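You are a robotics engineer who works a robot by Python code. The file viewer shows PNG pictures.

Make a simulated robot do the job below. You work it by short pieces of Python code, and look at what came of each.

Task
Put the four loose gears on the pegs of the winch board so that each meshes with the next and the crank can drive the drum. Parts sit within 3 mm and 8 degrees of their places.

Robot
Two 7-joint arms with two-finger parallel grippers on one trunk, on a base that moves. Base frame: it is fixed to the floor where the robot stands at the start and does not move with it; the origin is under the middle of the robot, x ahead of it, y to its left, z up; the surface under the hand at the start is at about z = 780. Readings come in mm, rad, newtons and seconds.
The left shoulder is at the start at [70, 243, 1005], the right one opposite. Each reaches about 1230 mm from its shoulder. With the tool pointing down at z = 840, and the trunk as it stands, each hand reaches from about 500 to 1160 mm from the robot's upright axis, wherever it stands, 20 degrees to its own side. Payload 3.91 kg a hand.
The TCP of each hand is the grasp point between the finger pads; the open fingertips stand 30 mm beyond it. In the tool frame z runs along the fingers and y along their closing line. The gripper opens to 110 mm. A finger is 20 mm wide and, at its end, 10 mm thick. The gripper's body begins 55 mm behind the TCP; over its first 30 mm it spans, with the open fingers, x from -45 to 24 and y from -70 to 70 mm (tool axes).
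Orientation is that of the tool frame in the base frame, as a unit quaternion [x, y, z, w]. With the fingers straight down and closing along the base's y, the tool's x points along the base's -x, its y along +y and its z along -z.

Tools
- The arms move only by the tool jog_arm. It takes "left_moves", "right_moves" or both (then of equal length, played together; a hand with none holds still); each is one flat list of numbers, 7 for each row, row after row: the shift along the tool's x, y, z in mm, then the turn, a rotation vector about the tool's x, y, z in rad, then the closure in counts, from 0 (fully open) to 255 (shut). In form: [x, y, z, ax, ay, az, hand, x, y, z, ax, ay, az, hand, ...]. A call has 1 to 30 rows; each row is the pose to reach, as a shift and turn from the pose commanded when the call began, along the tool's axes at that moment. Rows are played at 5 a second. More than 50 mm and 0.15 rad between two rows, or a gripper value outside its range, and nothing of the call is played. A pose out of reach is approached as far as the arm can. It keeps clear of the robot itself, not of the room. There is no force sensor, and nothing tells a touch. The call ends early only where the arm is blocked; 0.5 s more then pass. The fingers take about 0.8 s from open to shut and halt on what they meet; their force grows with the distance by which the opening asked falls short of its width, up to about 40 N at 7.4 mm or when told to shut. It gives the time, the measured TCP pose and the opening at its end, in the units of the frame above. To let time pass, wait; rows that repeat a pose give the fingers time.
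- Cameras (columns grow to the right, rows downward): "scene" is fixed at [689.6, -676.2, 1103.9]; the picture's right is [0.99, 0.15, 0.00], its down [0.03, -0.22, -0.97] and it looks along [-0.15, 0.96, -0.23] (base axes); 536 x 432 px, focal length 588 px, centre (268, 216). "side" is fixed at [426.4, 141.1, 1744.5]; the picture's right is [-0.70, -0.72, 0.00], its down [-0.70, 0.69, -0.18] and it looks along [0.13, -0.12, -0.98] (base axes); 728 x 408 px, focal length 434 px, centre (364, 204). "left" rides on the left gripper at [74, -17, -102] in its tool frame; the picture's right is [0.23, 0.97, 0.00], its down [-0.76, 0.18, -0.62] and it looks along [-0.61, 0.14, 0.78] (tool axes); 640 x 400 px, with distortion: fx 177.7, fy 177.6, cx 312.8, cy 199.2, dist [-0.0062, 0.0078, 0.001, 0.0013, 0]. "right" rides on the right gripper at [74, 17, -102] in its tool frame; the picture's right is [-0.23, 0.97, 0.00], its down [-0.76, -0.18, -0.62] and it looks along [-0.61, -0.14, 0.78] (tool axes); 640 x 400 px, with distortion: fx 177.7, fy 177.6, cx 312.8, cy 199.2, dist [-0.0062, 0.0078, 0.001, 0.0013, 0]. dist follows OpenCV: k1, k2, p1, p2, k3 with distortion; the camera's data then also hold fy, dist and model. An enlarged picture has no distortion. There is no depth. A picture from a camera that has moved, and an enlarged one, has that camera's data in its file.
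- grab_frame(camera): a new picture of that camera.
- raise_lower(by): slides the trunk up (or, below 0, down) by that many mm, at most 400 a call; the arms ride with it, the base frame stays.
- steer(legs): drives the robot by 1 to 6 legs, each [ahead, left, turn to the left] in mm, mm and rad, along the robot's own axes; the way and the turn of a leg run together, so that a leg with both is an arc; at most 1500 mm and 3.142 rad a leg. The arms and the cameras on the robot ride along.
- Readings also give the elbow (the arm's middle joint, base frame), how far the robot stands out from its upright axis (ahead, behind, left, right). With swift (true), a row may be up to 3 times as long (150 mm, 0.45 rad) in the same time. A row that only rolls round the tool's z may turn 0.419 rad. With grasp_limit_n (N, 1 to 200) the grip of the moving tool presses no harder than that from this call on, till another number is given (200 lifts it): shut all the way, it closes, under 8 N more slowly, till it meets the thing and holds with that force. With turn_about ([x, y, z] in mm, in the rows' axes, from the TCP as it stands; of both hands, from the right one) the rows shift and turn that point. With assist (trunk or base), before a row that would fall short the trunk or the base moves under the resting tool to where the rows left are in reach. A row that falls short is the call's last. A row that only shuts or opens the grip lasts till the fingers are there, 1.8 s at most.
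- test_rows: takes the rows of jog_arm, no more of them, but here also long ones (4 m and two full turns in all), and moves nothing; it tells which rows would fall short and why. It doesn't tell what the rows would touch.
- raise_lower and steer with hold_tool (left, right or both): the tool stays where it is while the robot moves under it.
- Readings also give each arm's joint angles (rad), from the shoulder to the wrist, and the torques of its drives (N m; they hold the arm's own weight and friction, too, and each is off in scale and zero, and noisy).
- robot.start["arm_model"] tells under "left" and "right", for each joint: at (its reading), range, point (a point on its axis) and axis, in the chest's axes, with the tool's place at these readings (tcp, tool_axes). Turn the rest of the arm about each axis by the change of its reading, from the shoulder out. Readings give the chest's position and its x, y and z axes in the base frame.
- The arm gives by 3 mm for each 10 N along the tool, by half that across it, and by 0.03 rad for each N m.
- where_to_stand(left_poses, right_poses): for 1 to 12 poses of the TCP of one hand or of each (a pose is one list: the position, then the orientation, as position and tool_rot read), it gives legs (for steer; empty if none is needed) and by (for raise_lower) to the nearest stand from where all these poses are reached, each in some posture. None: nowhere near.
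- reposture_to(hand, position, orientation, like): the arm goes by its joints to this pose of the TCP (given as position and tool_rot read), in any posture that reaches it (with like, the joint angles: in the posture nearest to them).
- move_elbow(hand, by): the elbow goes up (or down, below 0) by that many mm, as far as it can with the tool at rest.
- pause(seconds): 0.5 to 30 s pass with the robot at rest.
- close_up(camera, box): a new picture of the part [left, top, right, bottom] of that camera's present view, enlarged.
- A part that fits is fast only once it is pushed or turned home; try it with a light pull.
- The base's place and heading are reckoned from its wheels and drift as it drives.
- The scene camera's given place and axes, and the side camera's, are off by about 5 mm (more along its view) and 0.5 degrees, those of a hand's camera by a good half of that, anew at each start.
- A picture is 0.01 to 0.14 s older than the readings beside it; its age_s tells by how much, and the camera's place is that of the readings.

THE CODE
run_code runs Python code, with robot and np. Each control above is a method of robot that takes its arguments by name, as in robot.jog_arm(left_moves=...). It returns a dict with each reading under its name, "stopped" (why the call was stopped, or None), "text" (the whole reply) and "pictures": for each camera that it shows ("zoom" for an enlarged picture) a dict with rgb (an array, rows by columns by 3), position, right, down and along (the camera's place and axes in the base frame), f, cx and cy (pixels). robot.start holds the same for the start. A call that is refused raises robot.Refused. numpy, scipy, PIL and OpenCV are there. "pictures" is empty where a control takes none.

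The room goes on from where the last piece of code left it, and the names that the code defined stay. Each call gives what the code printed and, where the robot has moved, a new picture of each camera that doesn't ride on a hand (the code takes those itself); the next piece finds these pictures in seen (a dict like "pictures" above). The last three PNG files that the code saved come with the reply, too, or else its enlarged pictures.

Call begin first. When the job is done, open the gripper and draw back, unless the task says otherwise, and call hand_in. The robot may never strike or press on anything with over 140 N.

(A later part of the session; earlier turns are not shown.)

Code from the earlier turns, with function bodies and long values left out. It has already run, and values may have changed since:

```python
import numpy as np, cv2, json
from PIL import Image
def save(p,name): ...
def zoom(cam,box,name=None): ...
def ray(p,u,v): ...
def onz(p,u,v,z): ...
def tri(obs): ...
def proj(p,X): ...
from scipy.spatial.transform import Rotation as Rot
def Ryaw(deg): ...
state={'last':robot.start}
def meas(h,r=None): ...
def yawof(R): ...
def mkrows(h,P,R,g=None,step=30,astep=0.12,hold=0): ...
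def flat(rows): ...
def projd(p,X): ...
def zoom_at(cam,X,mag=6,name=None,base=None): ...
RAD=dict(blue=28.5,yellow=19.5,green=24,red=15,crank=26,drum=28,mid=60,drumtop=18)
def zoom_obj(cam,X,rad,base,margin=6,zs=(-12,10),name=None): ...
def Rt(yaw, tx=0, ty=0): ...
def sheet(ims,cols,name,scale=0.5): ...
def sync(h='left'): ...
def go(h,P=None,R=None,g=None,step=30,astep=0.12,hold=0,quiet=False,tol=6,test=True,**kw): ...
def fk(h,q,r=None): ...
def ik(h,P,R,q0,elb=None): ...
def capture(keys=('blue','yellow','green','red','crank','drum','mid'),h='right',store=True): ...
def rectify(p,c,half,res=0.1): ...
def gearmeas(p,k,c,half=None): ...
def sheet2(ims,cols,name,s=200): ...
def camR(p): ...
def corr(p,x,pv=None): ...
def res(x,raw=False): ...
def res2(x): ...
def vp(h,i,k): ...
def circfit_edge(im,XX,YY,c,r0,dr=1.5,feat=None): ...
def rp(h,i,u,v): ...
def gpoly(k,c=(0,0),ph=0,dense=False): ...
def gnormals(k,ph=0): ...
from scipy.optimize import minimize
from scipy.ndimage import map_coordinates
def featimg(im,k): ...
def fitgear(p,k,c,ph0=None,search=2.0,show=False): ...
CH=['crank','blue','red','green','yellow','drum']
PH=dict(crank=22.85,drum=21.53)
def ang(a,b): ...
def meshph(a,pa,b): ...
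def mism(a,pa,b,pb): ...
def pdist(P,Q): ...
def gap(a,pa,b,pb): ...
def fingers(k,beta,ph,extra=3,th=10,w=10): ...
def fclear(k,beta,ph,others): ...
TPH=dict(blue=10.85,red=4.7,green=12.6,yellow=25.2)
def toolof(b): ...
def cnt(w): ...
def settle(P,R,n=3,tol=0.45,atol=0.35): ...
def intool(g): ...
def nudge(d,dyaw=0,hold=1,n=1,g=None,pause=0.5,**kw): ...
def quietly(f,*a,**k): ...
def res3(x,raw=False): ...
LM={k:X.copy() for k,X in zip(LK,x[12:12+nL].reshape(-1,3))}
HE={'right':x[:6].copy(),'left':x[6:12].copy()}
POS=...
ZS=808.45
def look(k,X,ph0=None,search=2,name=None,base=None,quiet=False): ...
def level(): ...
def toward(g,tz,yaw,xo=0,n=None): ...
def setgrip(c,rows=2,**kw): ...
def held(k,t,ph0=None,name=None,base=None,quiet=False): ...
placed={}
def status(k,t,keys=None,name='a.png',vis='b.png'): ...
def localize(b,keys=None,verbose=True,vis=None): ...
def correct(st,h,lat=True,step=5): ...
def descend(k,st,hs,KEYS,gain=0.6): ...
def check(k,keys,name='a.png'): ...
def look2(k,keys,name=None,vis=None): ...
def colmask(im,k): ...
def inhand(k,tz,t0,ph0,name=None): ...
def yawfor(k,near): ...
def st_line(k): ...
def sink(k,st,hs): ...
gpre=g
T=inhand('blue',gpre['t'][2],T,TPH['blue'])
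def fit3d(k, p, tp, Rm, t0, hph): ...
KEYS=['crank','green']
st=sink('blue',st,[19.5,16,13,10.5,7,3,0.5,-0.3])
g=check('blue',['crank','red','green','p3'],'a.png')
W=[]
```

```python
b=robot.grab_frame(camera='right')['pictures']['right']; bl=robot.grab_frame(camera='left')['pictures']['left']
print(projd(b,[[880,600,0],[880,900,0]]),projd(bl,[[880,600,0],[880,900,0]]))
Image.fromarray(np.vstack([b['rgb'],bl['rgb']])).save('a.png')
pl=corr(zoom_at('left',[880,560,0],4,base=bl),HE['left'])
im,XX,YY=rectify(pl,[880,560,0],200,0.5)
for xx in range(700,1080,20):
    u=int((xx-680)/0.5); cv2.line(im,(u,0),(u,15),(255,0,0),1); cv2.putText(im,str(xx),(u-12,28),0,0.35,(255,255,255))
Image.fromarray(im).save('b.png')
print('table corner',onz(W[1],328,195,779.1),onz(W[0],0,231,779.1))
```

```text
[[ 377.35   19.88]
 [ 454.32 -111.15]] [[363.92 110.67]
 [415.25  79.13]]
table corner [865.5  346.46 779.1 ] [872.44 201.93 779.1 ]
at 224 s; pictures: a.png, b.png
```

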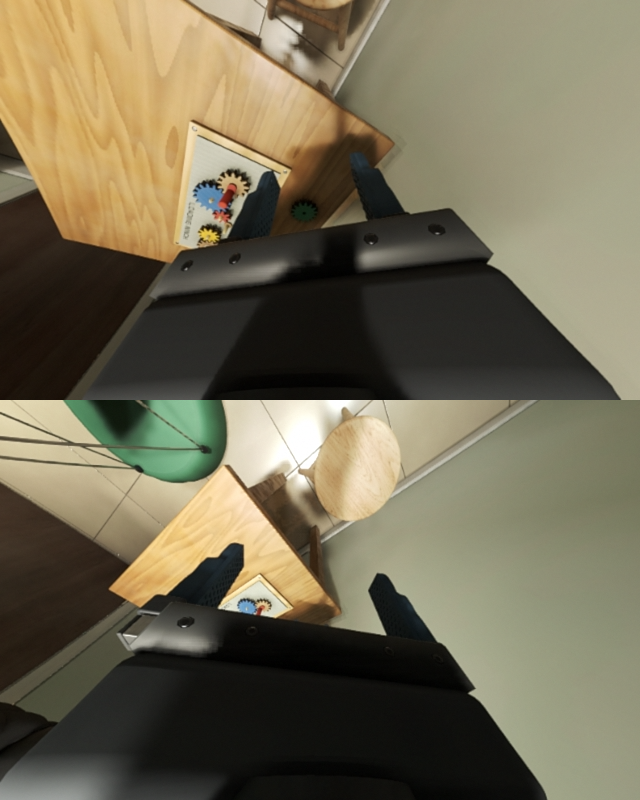

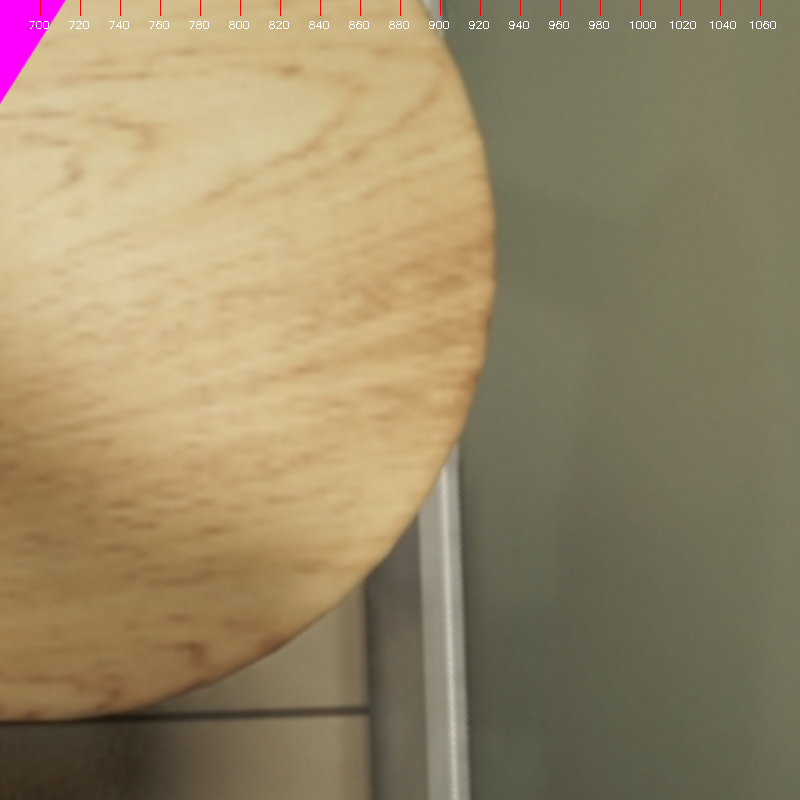

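```python
PH['red']=4.85
TPH['green']=(meshph('red',PH['red'],'green')+meshph('yellow',PH['yellow'],'green'))/2; print(TPH['green'],meshph('red',PH['red'],'green'),meshph('yellow',PH['yellow'],'green'))
for sh in(0,1.5,2,2.5,3):
    Fp=fingers('green',-0.3,TPH['green'],extra=4)+[0,sh]
    print(sh,{o:round(pdist(Fp-POS['green'],gpoly(o,POS[o]-POS['green'],PH[o])),1) for o in('red','yellow','blue')})
go('right',[770,176,910],10.56,g=cnt(64))
go('right',[800,176,880],10.56,step=15)
print(state['last']['right_elbow'],state['last']['stands out'])
go('right',[818,176,850],10.56,step=8,hold=1); state['last']=robot.pause(seconds=0.5)
print(state['last']['right_elbow'],state['last']['stands out'],state['last']['right_joint torques'])
KG=['green','crank','blue','red']
g=look2('green',KG,'a.png','b.png')
save(g['b'],'c.png')
```

```text
12.545186946977253 12.510474210684542 12.579899683269964
0 {'red': 8.2, 'yellow': 1.6, 'blue': 23.1}
1.5 {'red': 6.7, 'yellow': 3.1, 'blue': 21.6}
2 {'red': 6.2, 'yellow': 3.6, 'blue': 21.1}
2.5 {'red': 5.7, 'yellow': 4.1, 'blue': 20.6}
3 {'red': 5.2, 'yellow': 4.6, 'blue': 20.1}
right at [769.4 178.3 908.5] err [-0.6  2.3 -1.5] rot err deg [-0.23 -0.02  0.11] w 63.7 t 225.8 
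right at [800.  176.9 879.1] err [ 0.   0.9 -0.9] rot err deg [-0.34 -0.03 -0.12] w 63.7 t 227.0 
[604.9, -293.0, 1076.1] [853.0, 270.0, 846.0, 365.0]
right at [818.3 177.6 849.4] err [ 0.3  1.6 -0.6] rot err deg [-0.34 -0.03 -0.12] w 63.7 t 228.3 
[609.3, -283.9, 1059.3] [872.0, 270.0, 846.0, 360.0] [39.38, -2.6, 20.95, -1.48, 0.3, -0.42, 0.43]
   green ph 10.53 q 0.70;
loc ['green'] shift [0.2  0.22 0.09] sd [0.43 0.17 0.81] res [0.03]
green c [820.44 176.2  791.09] ph 10.53 scale 1.0094 q 0.70 in tool [-2.74 -2.03 58.  ] yaw 10.38
at 229 s; pictures: scene, side, b.png, a.png, c.png
```

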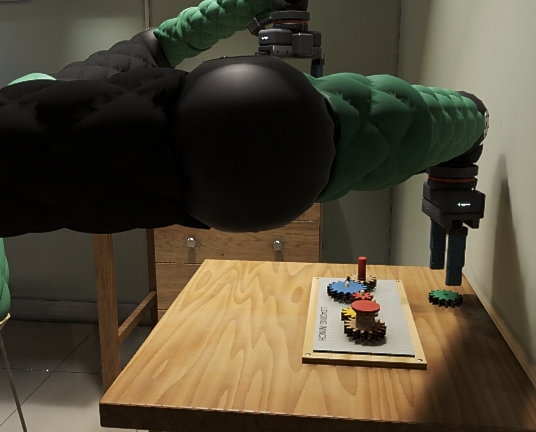

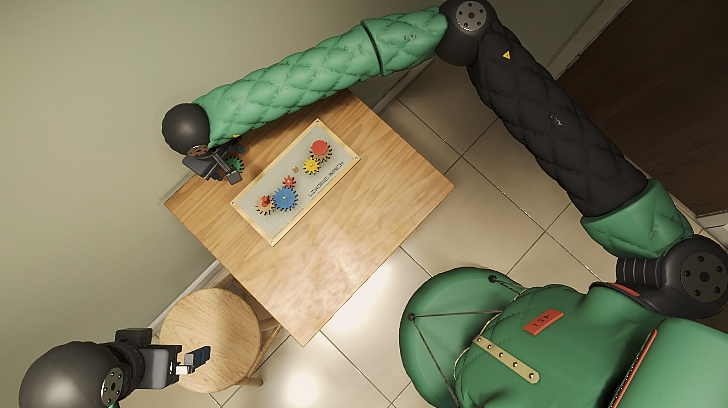

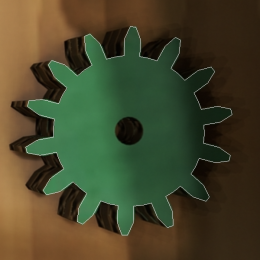

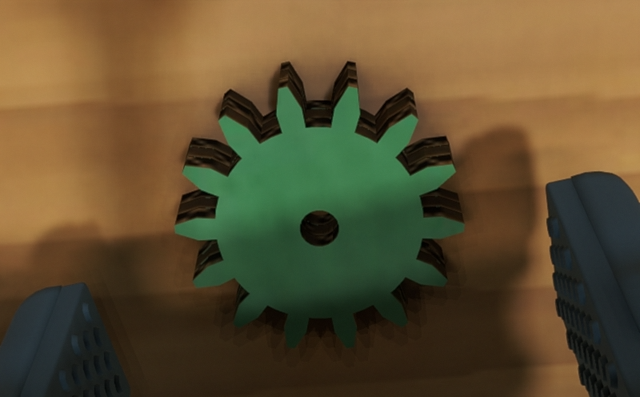

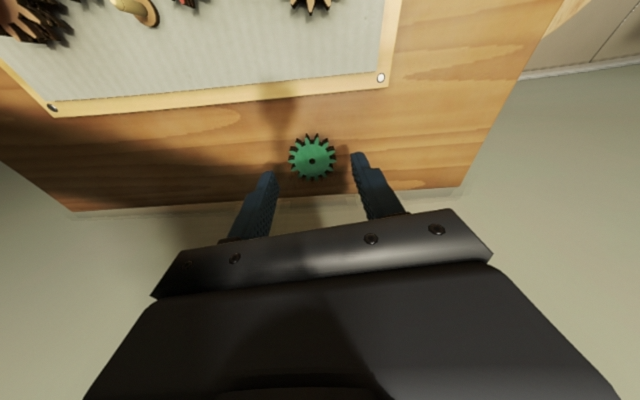

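```python
g=look2('green',['green','p3'],None,'b.png')
toward(g,40,10.56,xo=-2.0); g=look2('green',['green','p3'])
toward(g,28,10.56,xo=-2.0); g=look2('green',['green','p3'])
toward(g,21.5,10.56,xo=-2.0); g=look2('green',['green','p3'],'a.png')
print(state['last']['stands out'],state['last']['right_joint torques'])
_=zoom_at('scene',[820,176,800],6,'c.png')
```

```text
green ph 10.53 q 0.70;
loc ['green', 'p3'] shift [ 0.59  0.17 -0.63] sd [0.16 0.16 0.15] res [0.23 0.24]
green c [820.47 176.19 791.09] ph 10.55 scale 1.0051 q 0.70 in tool [-2.39 -1.93 57.28] yaw 10.38
moved [  0.73  -1.4  -17.27] read [820.4 175.3 831.6]
   green ph 10.56 q 0.70;
loc ['green'] shift [-0.39  0.39 -0.22] sd [0.46 0.16 0.81] res [0.05]
green c [820.41 176.24 791.09] ph 10.56 scale 1.0039 q 0.70 in tool [-1.87 -0.53 39.43] yaw 10.83
moved [ -0.3    0.18 -11.44] read [819.3 174.7 818.6]
   green ph 10.50 q 0.70;
loc ['green'] shift [0.52 0.63 0.29] sd [0.49 0.16 0.8 ] res [0.08]
green c [820.44 176.2  791.09] ph 10.51 scale 1.0011 q 0.70 in tool [-1.69  0.02 27.83] yaw 10.27
moved [-0.54  0.64 -6.33] read [818.1 175.5 814.2]
   green ph 10.60 q 0.70;
loc ['green'] shift [0.69 0.18 0.42] sd [0.53 0.15 0.81] res [0.09]
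green c [820.42 176.19 791.09] ph 10.60 scale 1.0038 q 0.70 in tool [-2.73 -1.07 22.51] yaw 10.86
[871.0, 270.0, 846.0, 363.0] [39.35, -3.53, 21.23, -1.76, 0.3, -0.44, 0.45]
at 233 s; pictures: scene, side, b.png, a.png, c.png
```

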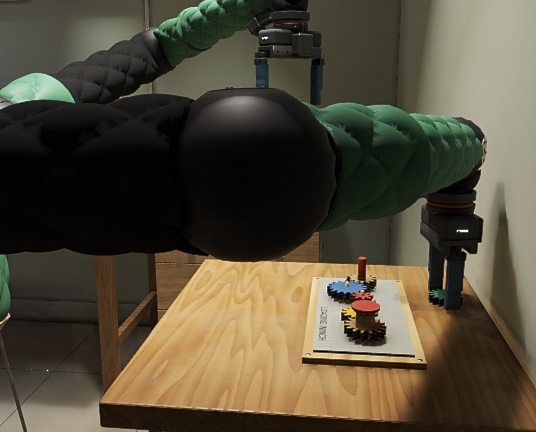

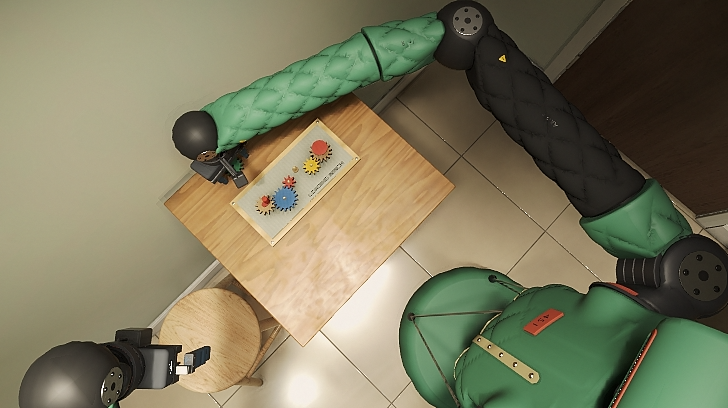

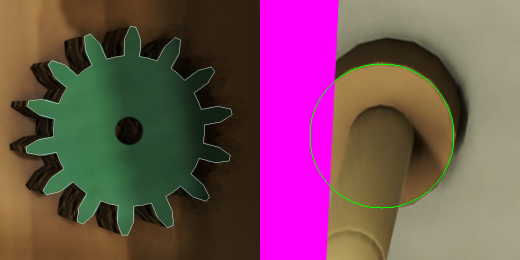

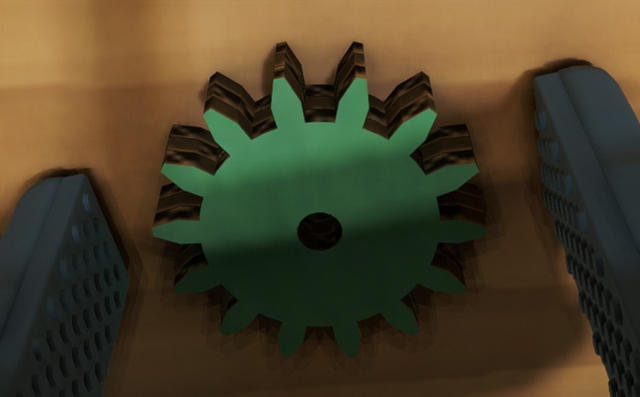

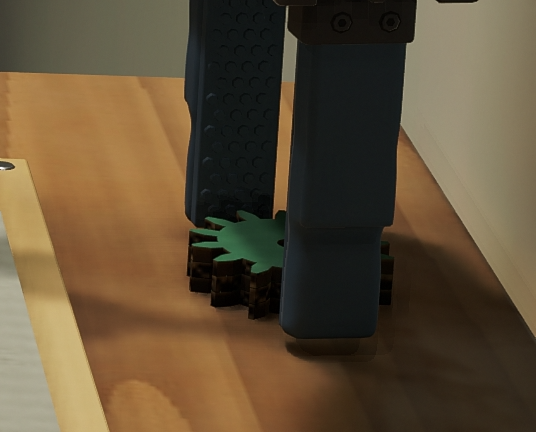

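```python
gpre=g
setgrip(cnt(53))
setgrip(255,4,grasp_limit_n=15)
nudge([-2,0,25],n=3)
T=inhand('green',22.6,gpre['t'],10.6)
yw=yawfor('green',-90); print(yw)
go('right',[790,170,900])
go('right',[740,110,900])
go('right',[POS['green'][0],POS['green'][1]+2.5,900],yw)
go('right',[POS['green'][0],POS['green'][1]+2.5,868],yw,step=12,hold=1); state['last']=robot.pause(seconds=0.5)
T=inhand('green',22.6,T,TPH['green'])
KEYS=['crank','blue','red','p3']
st=status('green',T,KEYS)
save(st['b'],'c.png')
```

```text
width 54.9 None [818.5, 174.5, 813.4]
width 46.3 None [818.4, 175.7, 813.4]
green in hand [-2.19 -0.66 22.6 ] rel ph -0.25 scale 1.0045 q 0.67 w 46.3
-90.05722344591632
right at [790.2 170.3 898.7] err [ 0.2  0.3 -1.3] rot err deg [ 0.26 -0.32  0.35] w 46.3 t 239.3 
right at [740.1 110.9 898.8] err [ 0.1  0.9 -1.2] rot err deg [ 0.15 -0.33  0.22] w 46.3 t 240.2 
right at [714.3  82.7 897.8] err [-0.31  0.62 -2.2 ] rot err deg [-0.   -0.16 -0.02] w 46.3 t 243.7 
right at [713.5  81.9 866.1] err [-1.11 -0.18 -1.9 ] rot err deg [ 0.08 -0.08  0.06] w 46.3 t 244.7 
green in hand [-2.16 -0.68 22.6 ] rel ph 102.53 scale 1.0043 q 0.49 w 46.3
   crank ph 22.87 q 0.37;   blue ph 10.97 q 0.70;   red ph 4.81 q 0.71;
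loc ['crank', 'blue', 'red'] shift [-1.13  0.16  0.03] sd [0.19 0.16 0.48] res [0.08 0.33 0.29]
green in tool [-2.16 -0.67 22.6 ] by size z 22.56 q 0.50 | off peg [-0.85  0.02] above seat 34.92 dph -0.01 tilt 0.30 w 46.3
at 245 s; pictures: scene, side, b.png, a.png, c.png
```

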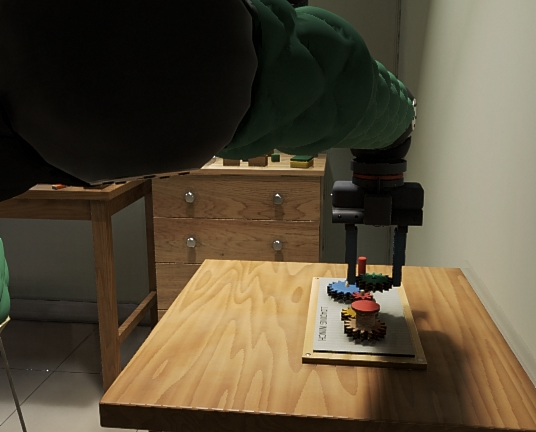

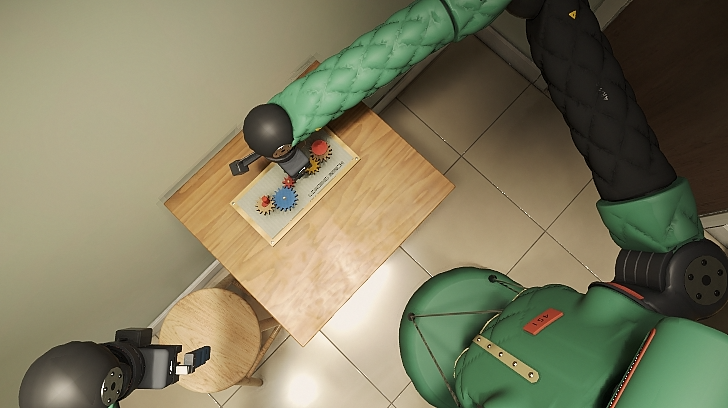

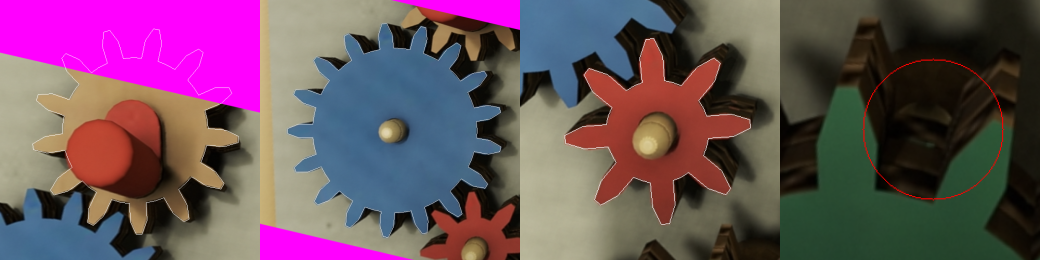

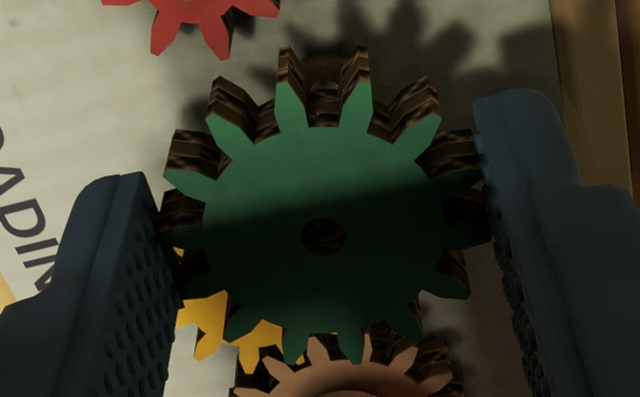

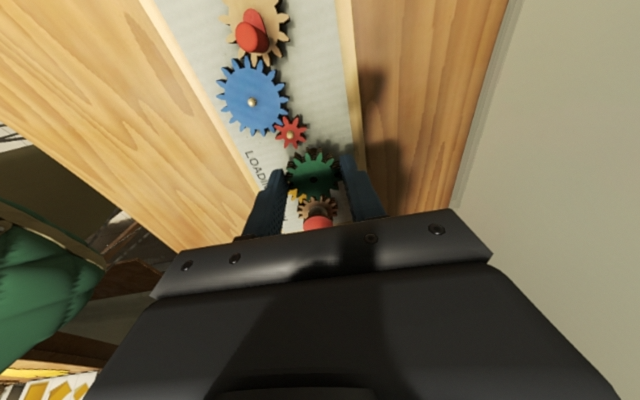

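```python
for k in list(placed): LM[k]=placed.pop(k)
KEYS=['crank','blue','red']
st=st_line('green')
st=descend('green',st,[28,23,20.5],KEYS,gain=0.7)
if st['h']<22 and np.linalg.norm(st['off'])<0.7: st=sink('green',st,[16.5,13.5])
_=zoom_at('scene',[714,80,820],6,'c.png')
```

```text
green in tool [-2.15 -0.67 22.6 ] by size z 22.57 q 0.46 | off peg [-0.92  0.04] above seat 34.84 dph -0.01 tilt 0.30 w 46.3
moved [ 0.8  -0.12 -6.83] torques [35.4, -3.56, 21.39, -2.44, 0.15, -0.57, 0.41]
green in tool [-2.16 -0.65 22.6 ] by size z 22.86 q 0.57 | off peg [0.24 0.48] above seat 28.29 dph 0.18 tilt 0.30 w 46.3
moved [-0.17 -0.16 -5.3 ] torques [35.69, -3.8, 21.43, -2.87, 0.3, -0.45, 0.46]
green in tool [-2.15 -0.65 22.6 ] by size z 22.56 q 0.55 | off peg [-0.3  -0.19] above seat 22.56 dph 0.09 tilt 0.28 w 46.3
moved [ 0.26 -0.03 -2.05] torques [35.3, -4.22, 21.56, -2.45, 0.26, -0.49, 0.45]
green in tool [-2.15 -0.64 22.6 ] by size z 23.02 q 0.56 | off peg [-0.15  0.19] above seat 20.19 dph 0.21 tilt 0.29 w 46.3
dz -3.69 torques [35.58, -3.55, 21.58, -2.41, 0.3, -0.38, 0.46]
green in tool [-2.17 -0.64 22.6 ] by size z 22.87 q 0.56 | off peg [ 0.13 -0.4 ] above seat 17.20 dph 0.25 tilt 0.23 w 46.3
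dz -3.70 torques [34.99, -6.23, 21.95, -2.63, 0.39, -1.01, 0.45]
green in tool [-2.18 -0.65 22.6 ] by size z 22.49 q 0.57 | off peg [-0.08 -0.22] above seat 13.62 dph 0.21 tilt 0.41 w 46.3
at 253 s; pictures: scene, side, b.png, a.png, c.png
```

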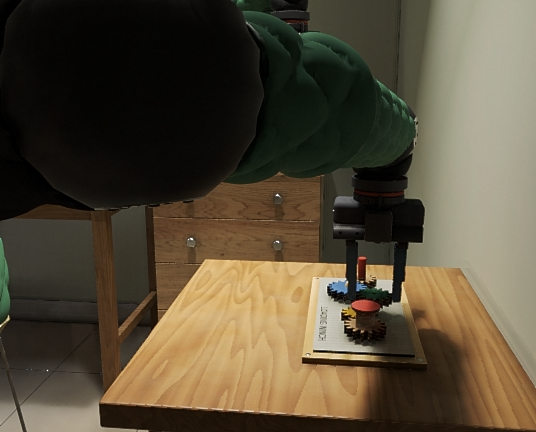

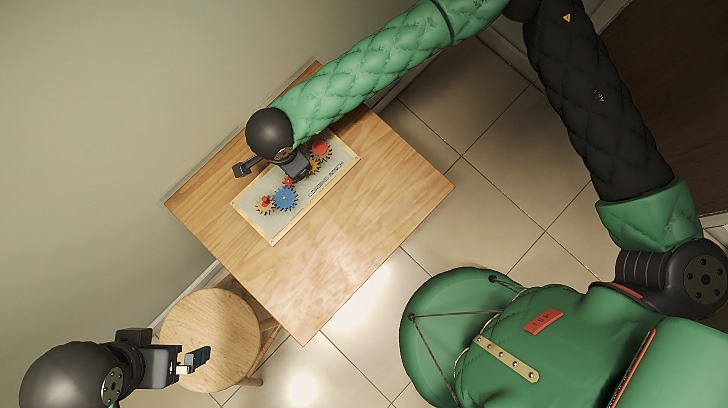

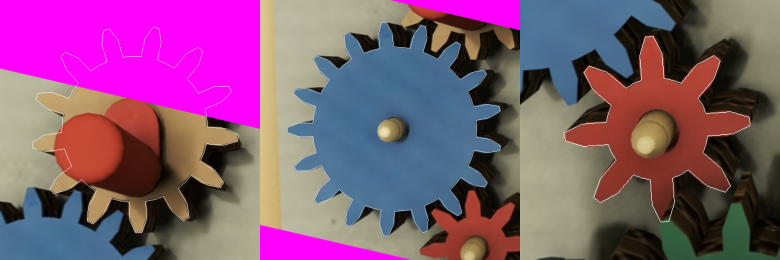

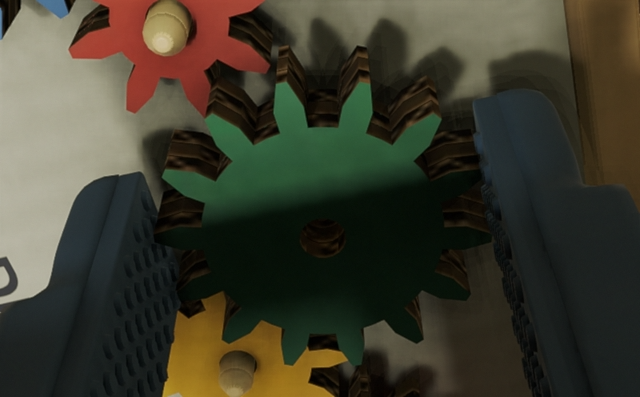

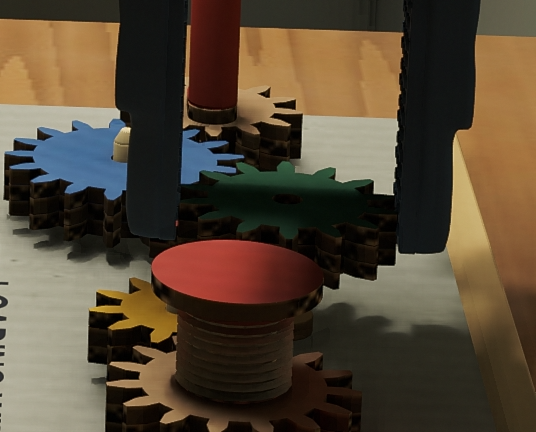

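```python
nudge([0,-0.4,0])
st=sink('green',st,[10.5,7,3,0.5,-0.3])
_=zoom_at('scene',[714,80,812],6,'c.png')
```

```text
dz -3.12 torques [35.31, -3.51, 21.59, -2.5, 0.12, -0.33, 0.43]
green in tool [-2.2  -0.67 22.6 ] by size z 22.80 q 0.64 | off peg [ 0.17 -0.72] above seat 10.20 dph 0.13 tilt 0.18 w 46.3
dz -3.20 torques [35.82, -3.13, 21.56, -2.58, 0.26, -0.49, 0.4]
green in tool [-2.2  -0.67 22.6 ] by size z 22.80 q 0.65 | off peg [-0.03 -0.54] above seat 7.72 dph -0.04 tilt 0.17 w 46.3
dz -4.72 torques [35.9, -3.75, 21.77, -2.43, 0.38, -0.6, 0.47]
green in tool [-2.23 -0.67 22.6 ] by size z 22.63 q 0.66 | off peg [-0.07 -0.24] above seat 2.82 dph 0.10 tilt 0.30 w 46.3
dz -2.32 torques [35.9, -3.69, 21.63, -2.47, 0.29, -0.5, 0.39]
green in tool [-2.25 -0.68 22.6 ] by size z 22.45 q 0.67 | off peg [-0.02 -0.52] above seat 0.42 dph 0.14 tilt 0.32 w 46.3
dz -0.72 torques [34.95, -4.12, 20.94, -2.54, 0.39, -0.42, 0.45]
green in tool [-2.25 -0.68 22.6 ] by size z 22.25 q 0.66 | off peg [-0.13 -0.26] above seat 0.10 dph 0.07 tilt 0.13 w 46.3
at 260 s; pictures: scene, side, b.png, a.png, c.png
```

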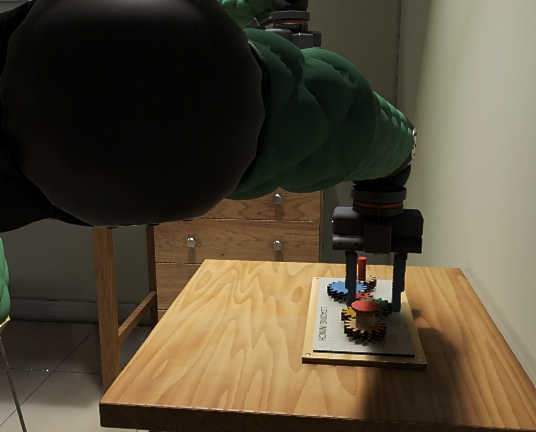

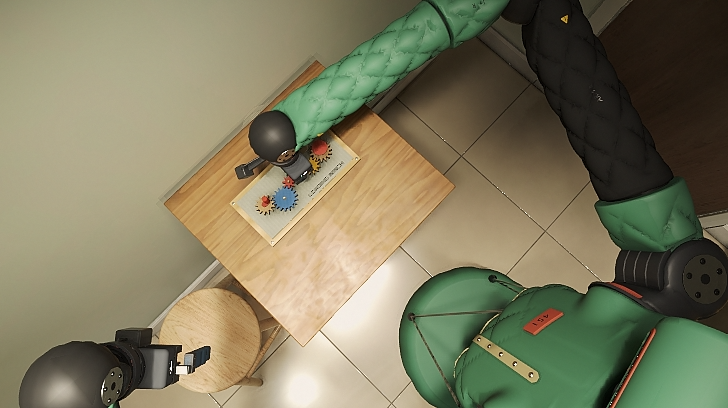

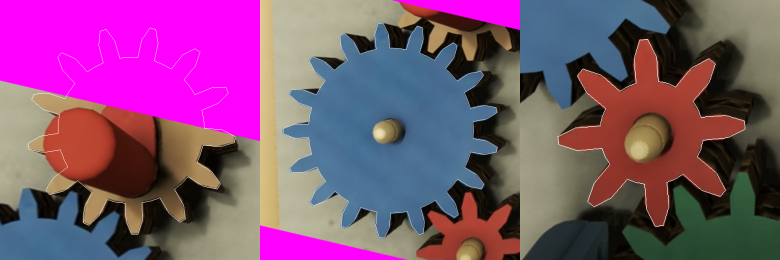

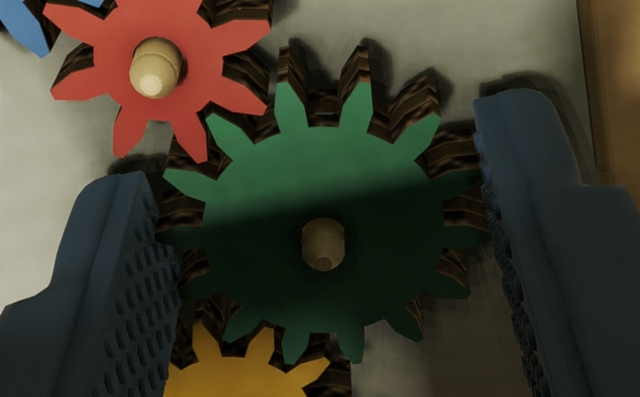

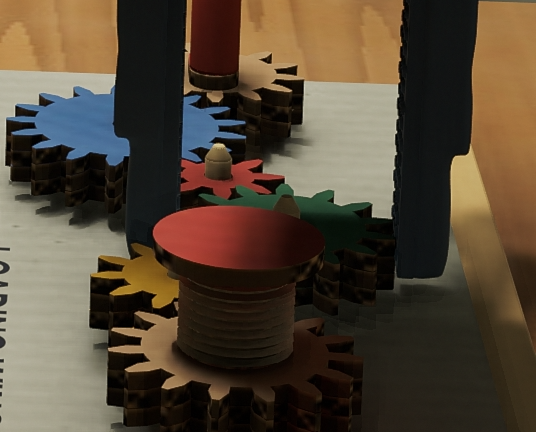

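```python
nudge([0,0,-0.4])
setgrip(cnt(53),3)
nudge([0,0,70],n=9)
PH['green']=12.6
FO={k:[] for k in CH}; FP={k:[] for k in CH}; last=None
for P,y in(([700,40,920],-90),([740,95,920],0),([680,20,905],-60),([650,90,930],-120)):
    go('right',P,y,g=0,quiet=True); state['last']=robot.pause(seconds=0.5)
    b=robot.grab_frame(camera='right')['pictures']['right']
    v=quietly(localize,b,['crank','drum'])
    for k in CH:
        X=np.r_[POS[k],ZS]; z=zoom_obj('right',X,RAD[k],b,margin=5,zs=(-3,3))
        if z is None: continue
        p=corr(z,HE['right'],v); g=fitgear(p,k,X,PH[k],1)
        if g['q']>0.28:
            FO[k].append((p,*proj(p,g['c']))); FP[k].append((g['ph'],g['scale']))
    if y==0:
        p=corr(zoom_obj('right',[700,95,ZS],110,b,margin=5),HE['right'],v)
        Image.fromarray(np.rot90(rectify(p,[700,95,ZS],120,0.2)[0][:,330:870]).copy()).save('a.png')
fin={}
for k in CH:
    X,e=tri(FO[k]); fin[k]=np.mean([a[0] for a in FP[k]])
    print(k,'off peg',X[:2]-POS[k],'top z - seat %.2f'%(X[2]-ZS),'res',e,'ph %.2f'%fin[k],'scale',np.round([a[1] for a in FP[k]],3).tolist())
for a,b_ in zip(CH,CH[1:]): print(a,b_,'mesh error mm %.2f'%mism(a,fin[a],b_,fin[b_]),'tooth overlap mm %.1f'%(RAD[a]+RAD[b_]-np.linalg.norm(POS[a]-POS[b_])))
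_=zoom_at('scene',[700,95,812],5,'c.png')
```

```text
width 53.4 None [716.1, 80.1, 830.5]
crank off peg [ 0.01 -0.  ] top z - seat 0.18 res [0.0, 0.0] ph 22.80 scale [1.015, 1.015]
blue off peg [-0.25  0.01] top z - seat -0.09 res [0.2, 0.15, 0.05] ph 10.96 scale [1.006, 1.004, 1.003]
red off peg [0.13 0.18] top z - seat 0.30 res [0.16, 0.13, 0.09, 0.13] ph 4.75 scale [1.013, 1.015, 1.013, 1.014]
green off peg [0.24 0.24] top z - seat 0.13 res [0.18, 0.05, 0.09, 0.18] ph 12.63 scale [1.01, 1.005, 1.008, 1.007]
yellow off peg [0.13 0.2 ] top z - seat 0.23 res [0.14, 0.05, 0.06, 0.18] ph 25.18 scale [1.012, 1.011, 1.012, 1.017]
drum off peg [-0.01 -0.05] top z - seat 0.06 res [0.01, 0.02, 0.02] ph 21.50 scale [1.015, 1.015, 1.013]
crank blue mesh error mm -0.01 tooth overlap mm 5.5
blue red mesh error mm -0.05 tooth overlap mm 5.5
red green mesh error mm -0.03 tooth overlap mm 5.5
green yellow mesh error mm -0.02 tooth overlap mm 5.5
yellow drum mesh error mm -0.03 tooth overlap mm 5.4
at 275 s; pictures: scene, side, a.png, c.png
```

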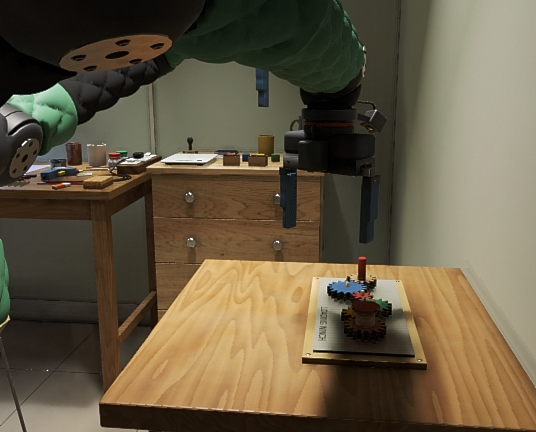

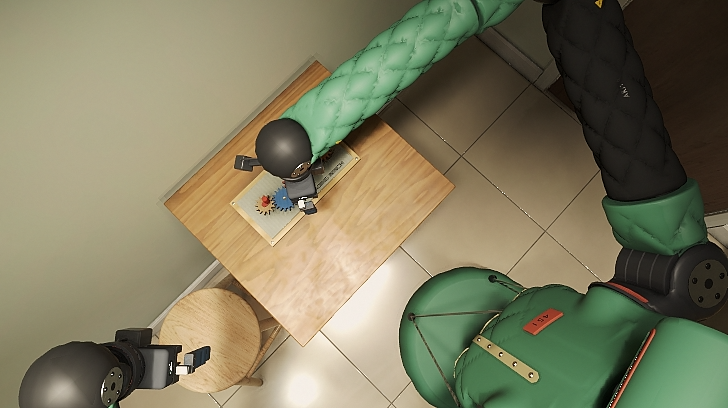

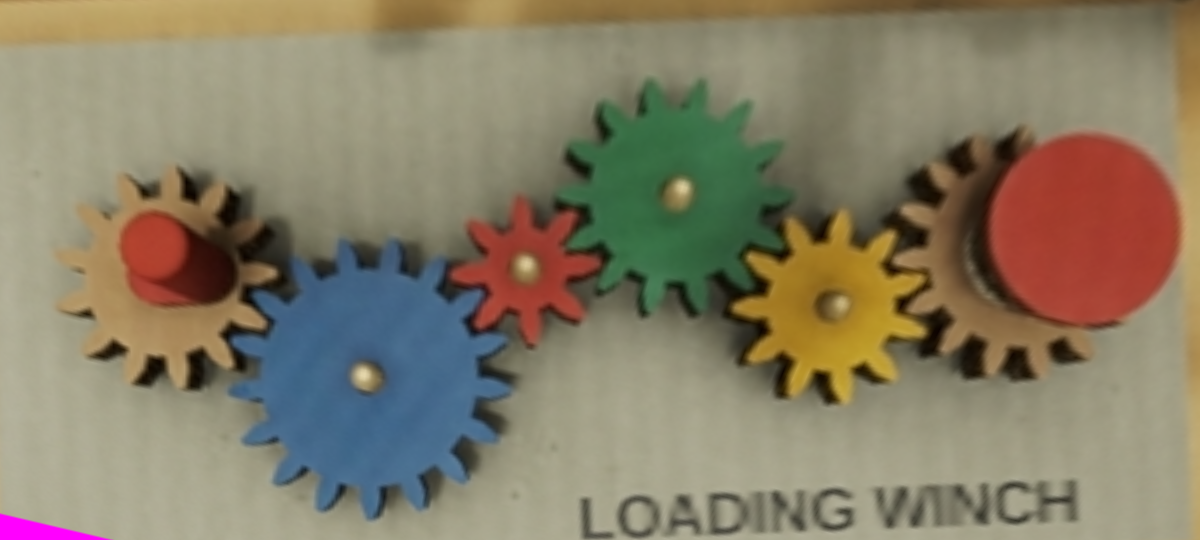

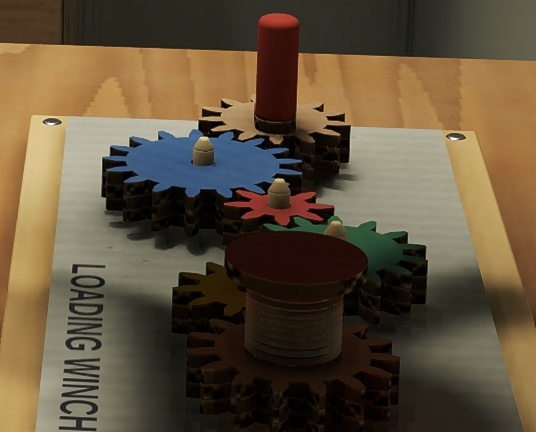

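```python
go('right',[640,40,1020],-60,g=0)
go('right',[600,-180,1120],0)
state['last']=robot.pause(seconds=2)
print(state['last']['right_width'],state['last']['left_width'])
_=zoom('side',[225,115,365,245],'a.png')
_=zoom_at('scene',[700,95,812],4,'c.png')
```

```text
right at [ 640.8   40.5 1018. ] err [ 0.8  0.5 -2. ] rot err deg [ 0.07  0.36 -0.  ] w 109.3 t 277.2 
right at [ 600.4 -179.8 1118.5] err [ 0.4  0.2 -1.5] rot err deg [0.34 0.11 0.11] w 109.3 t 279.5 
109.3 109.9
at 281 s; pictures: scene, side, a.png, c.png
```

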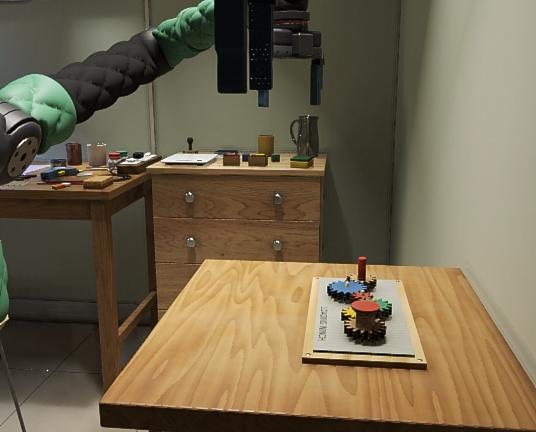

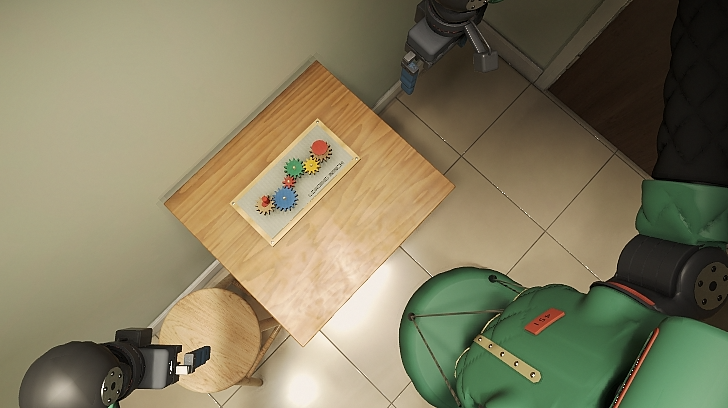

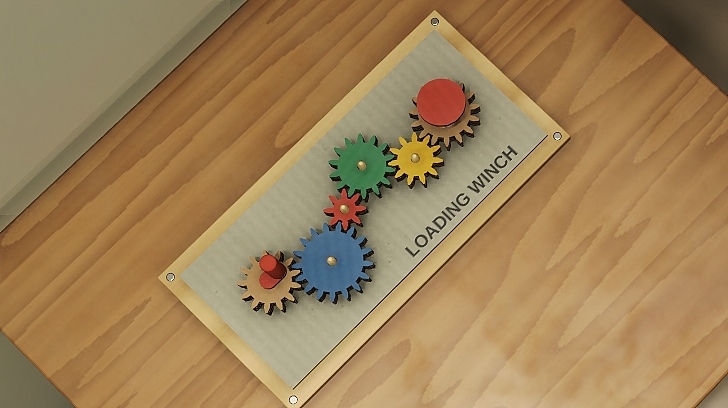

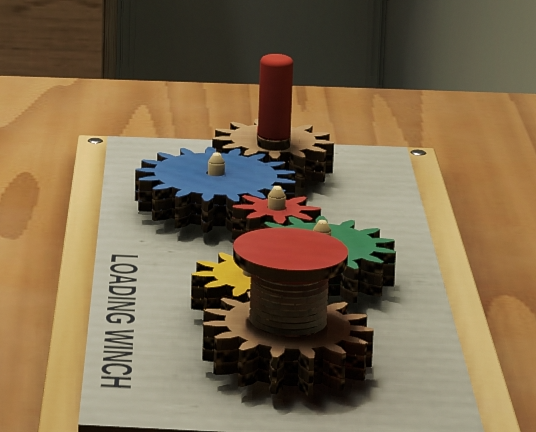

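Request:
hand_in()

```text
Handed in.
```

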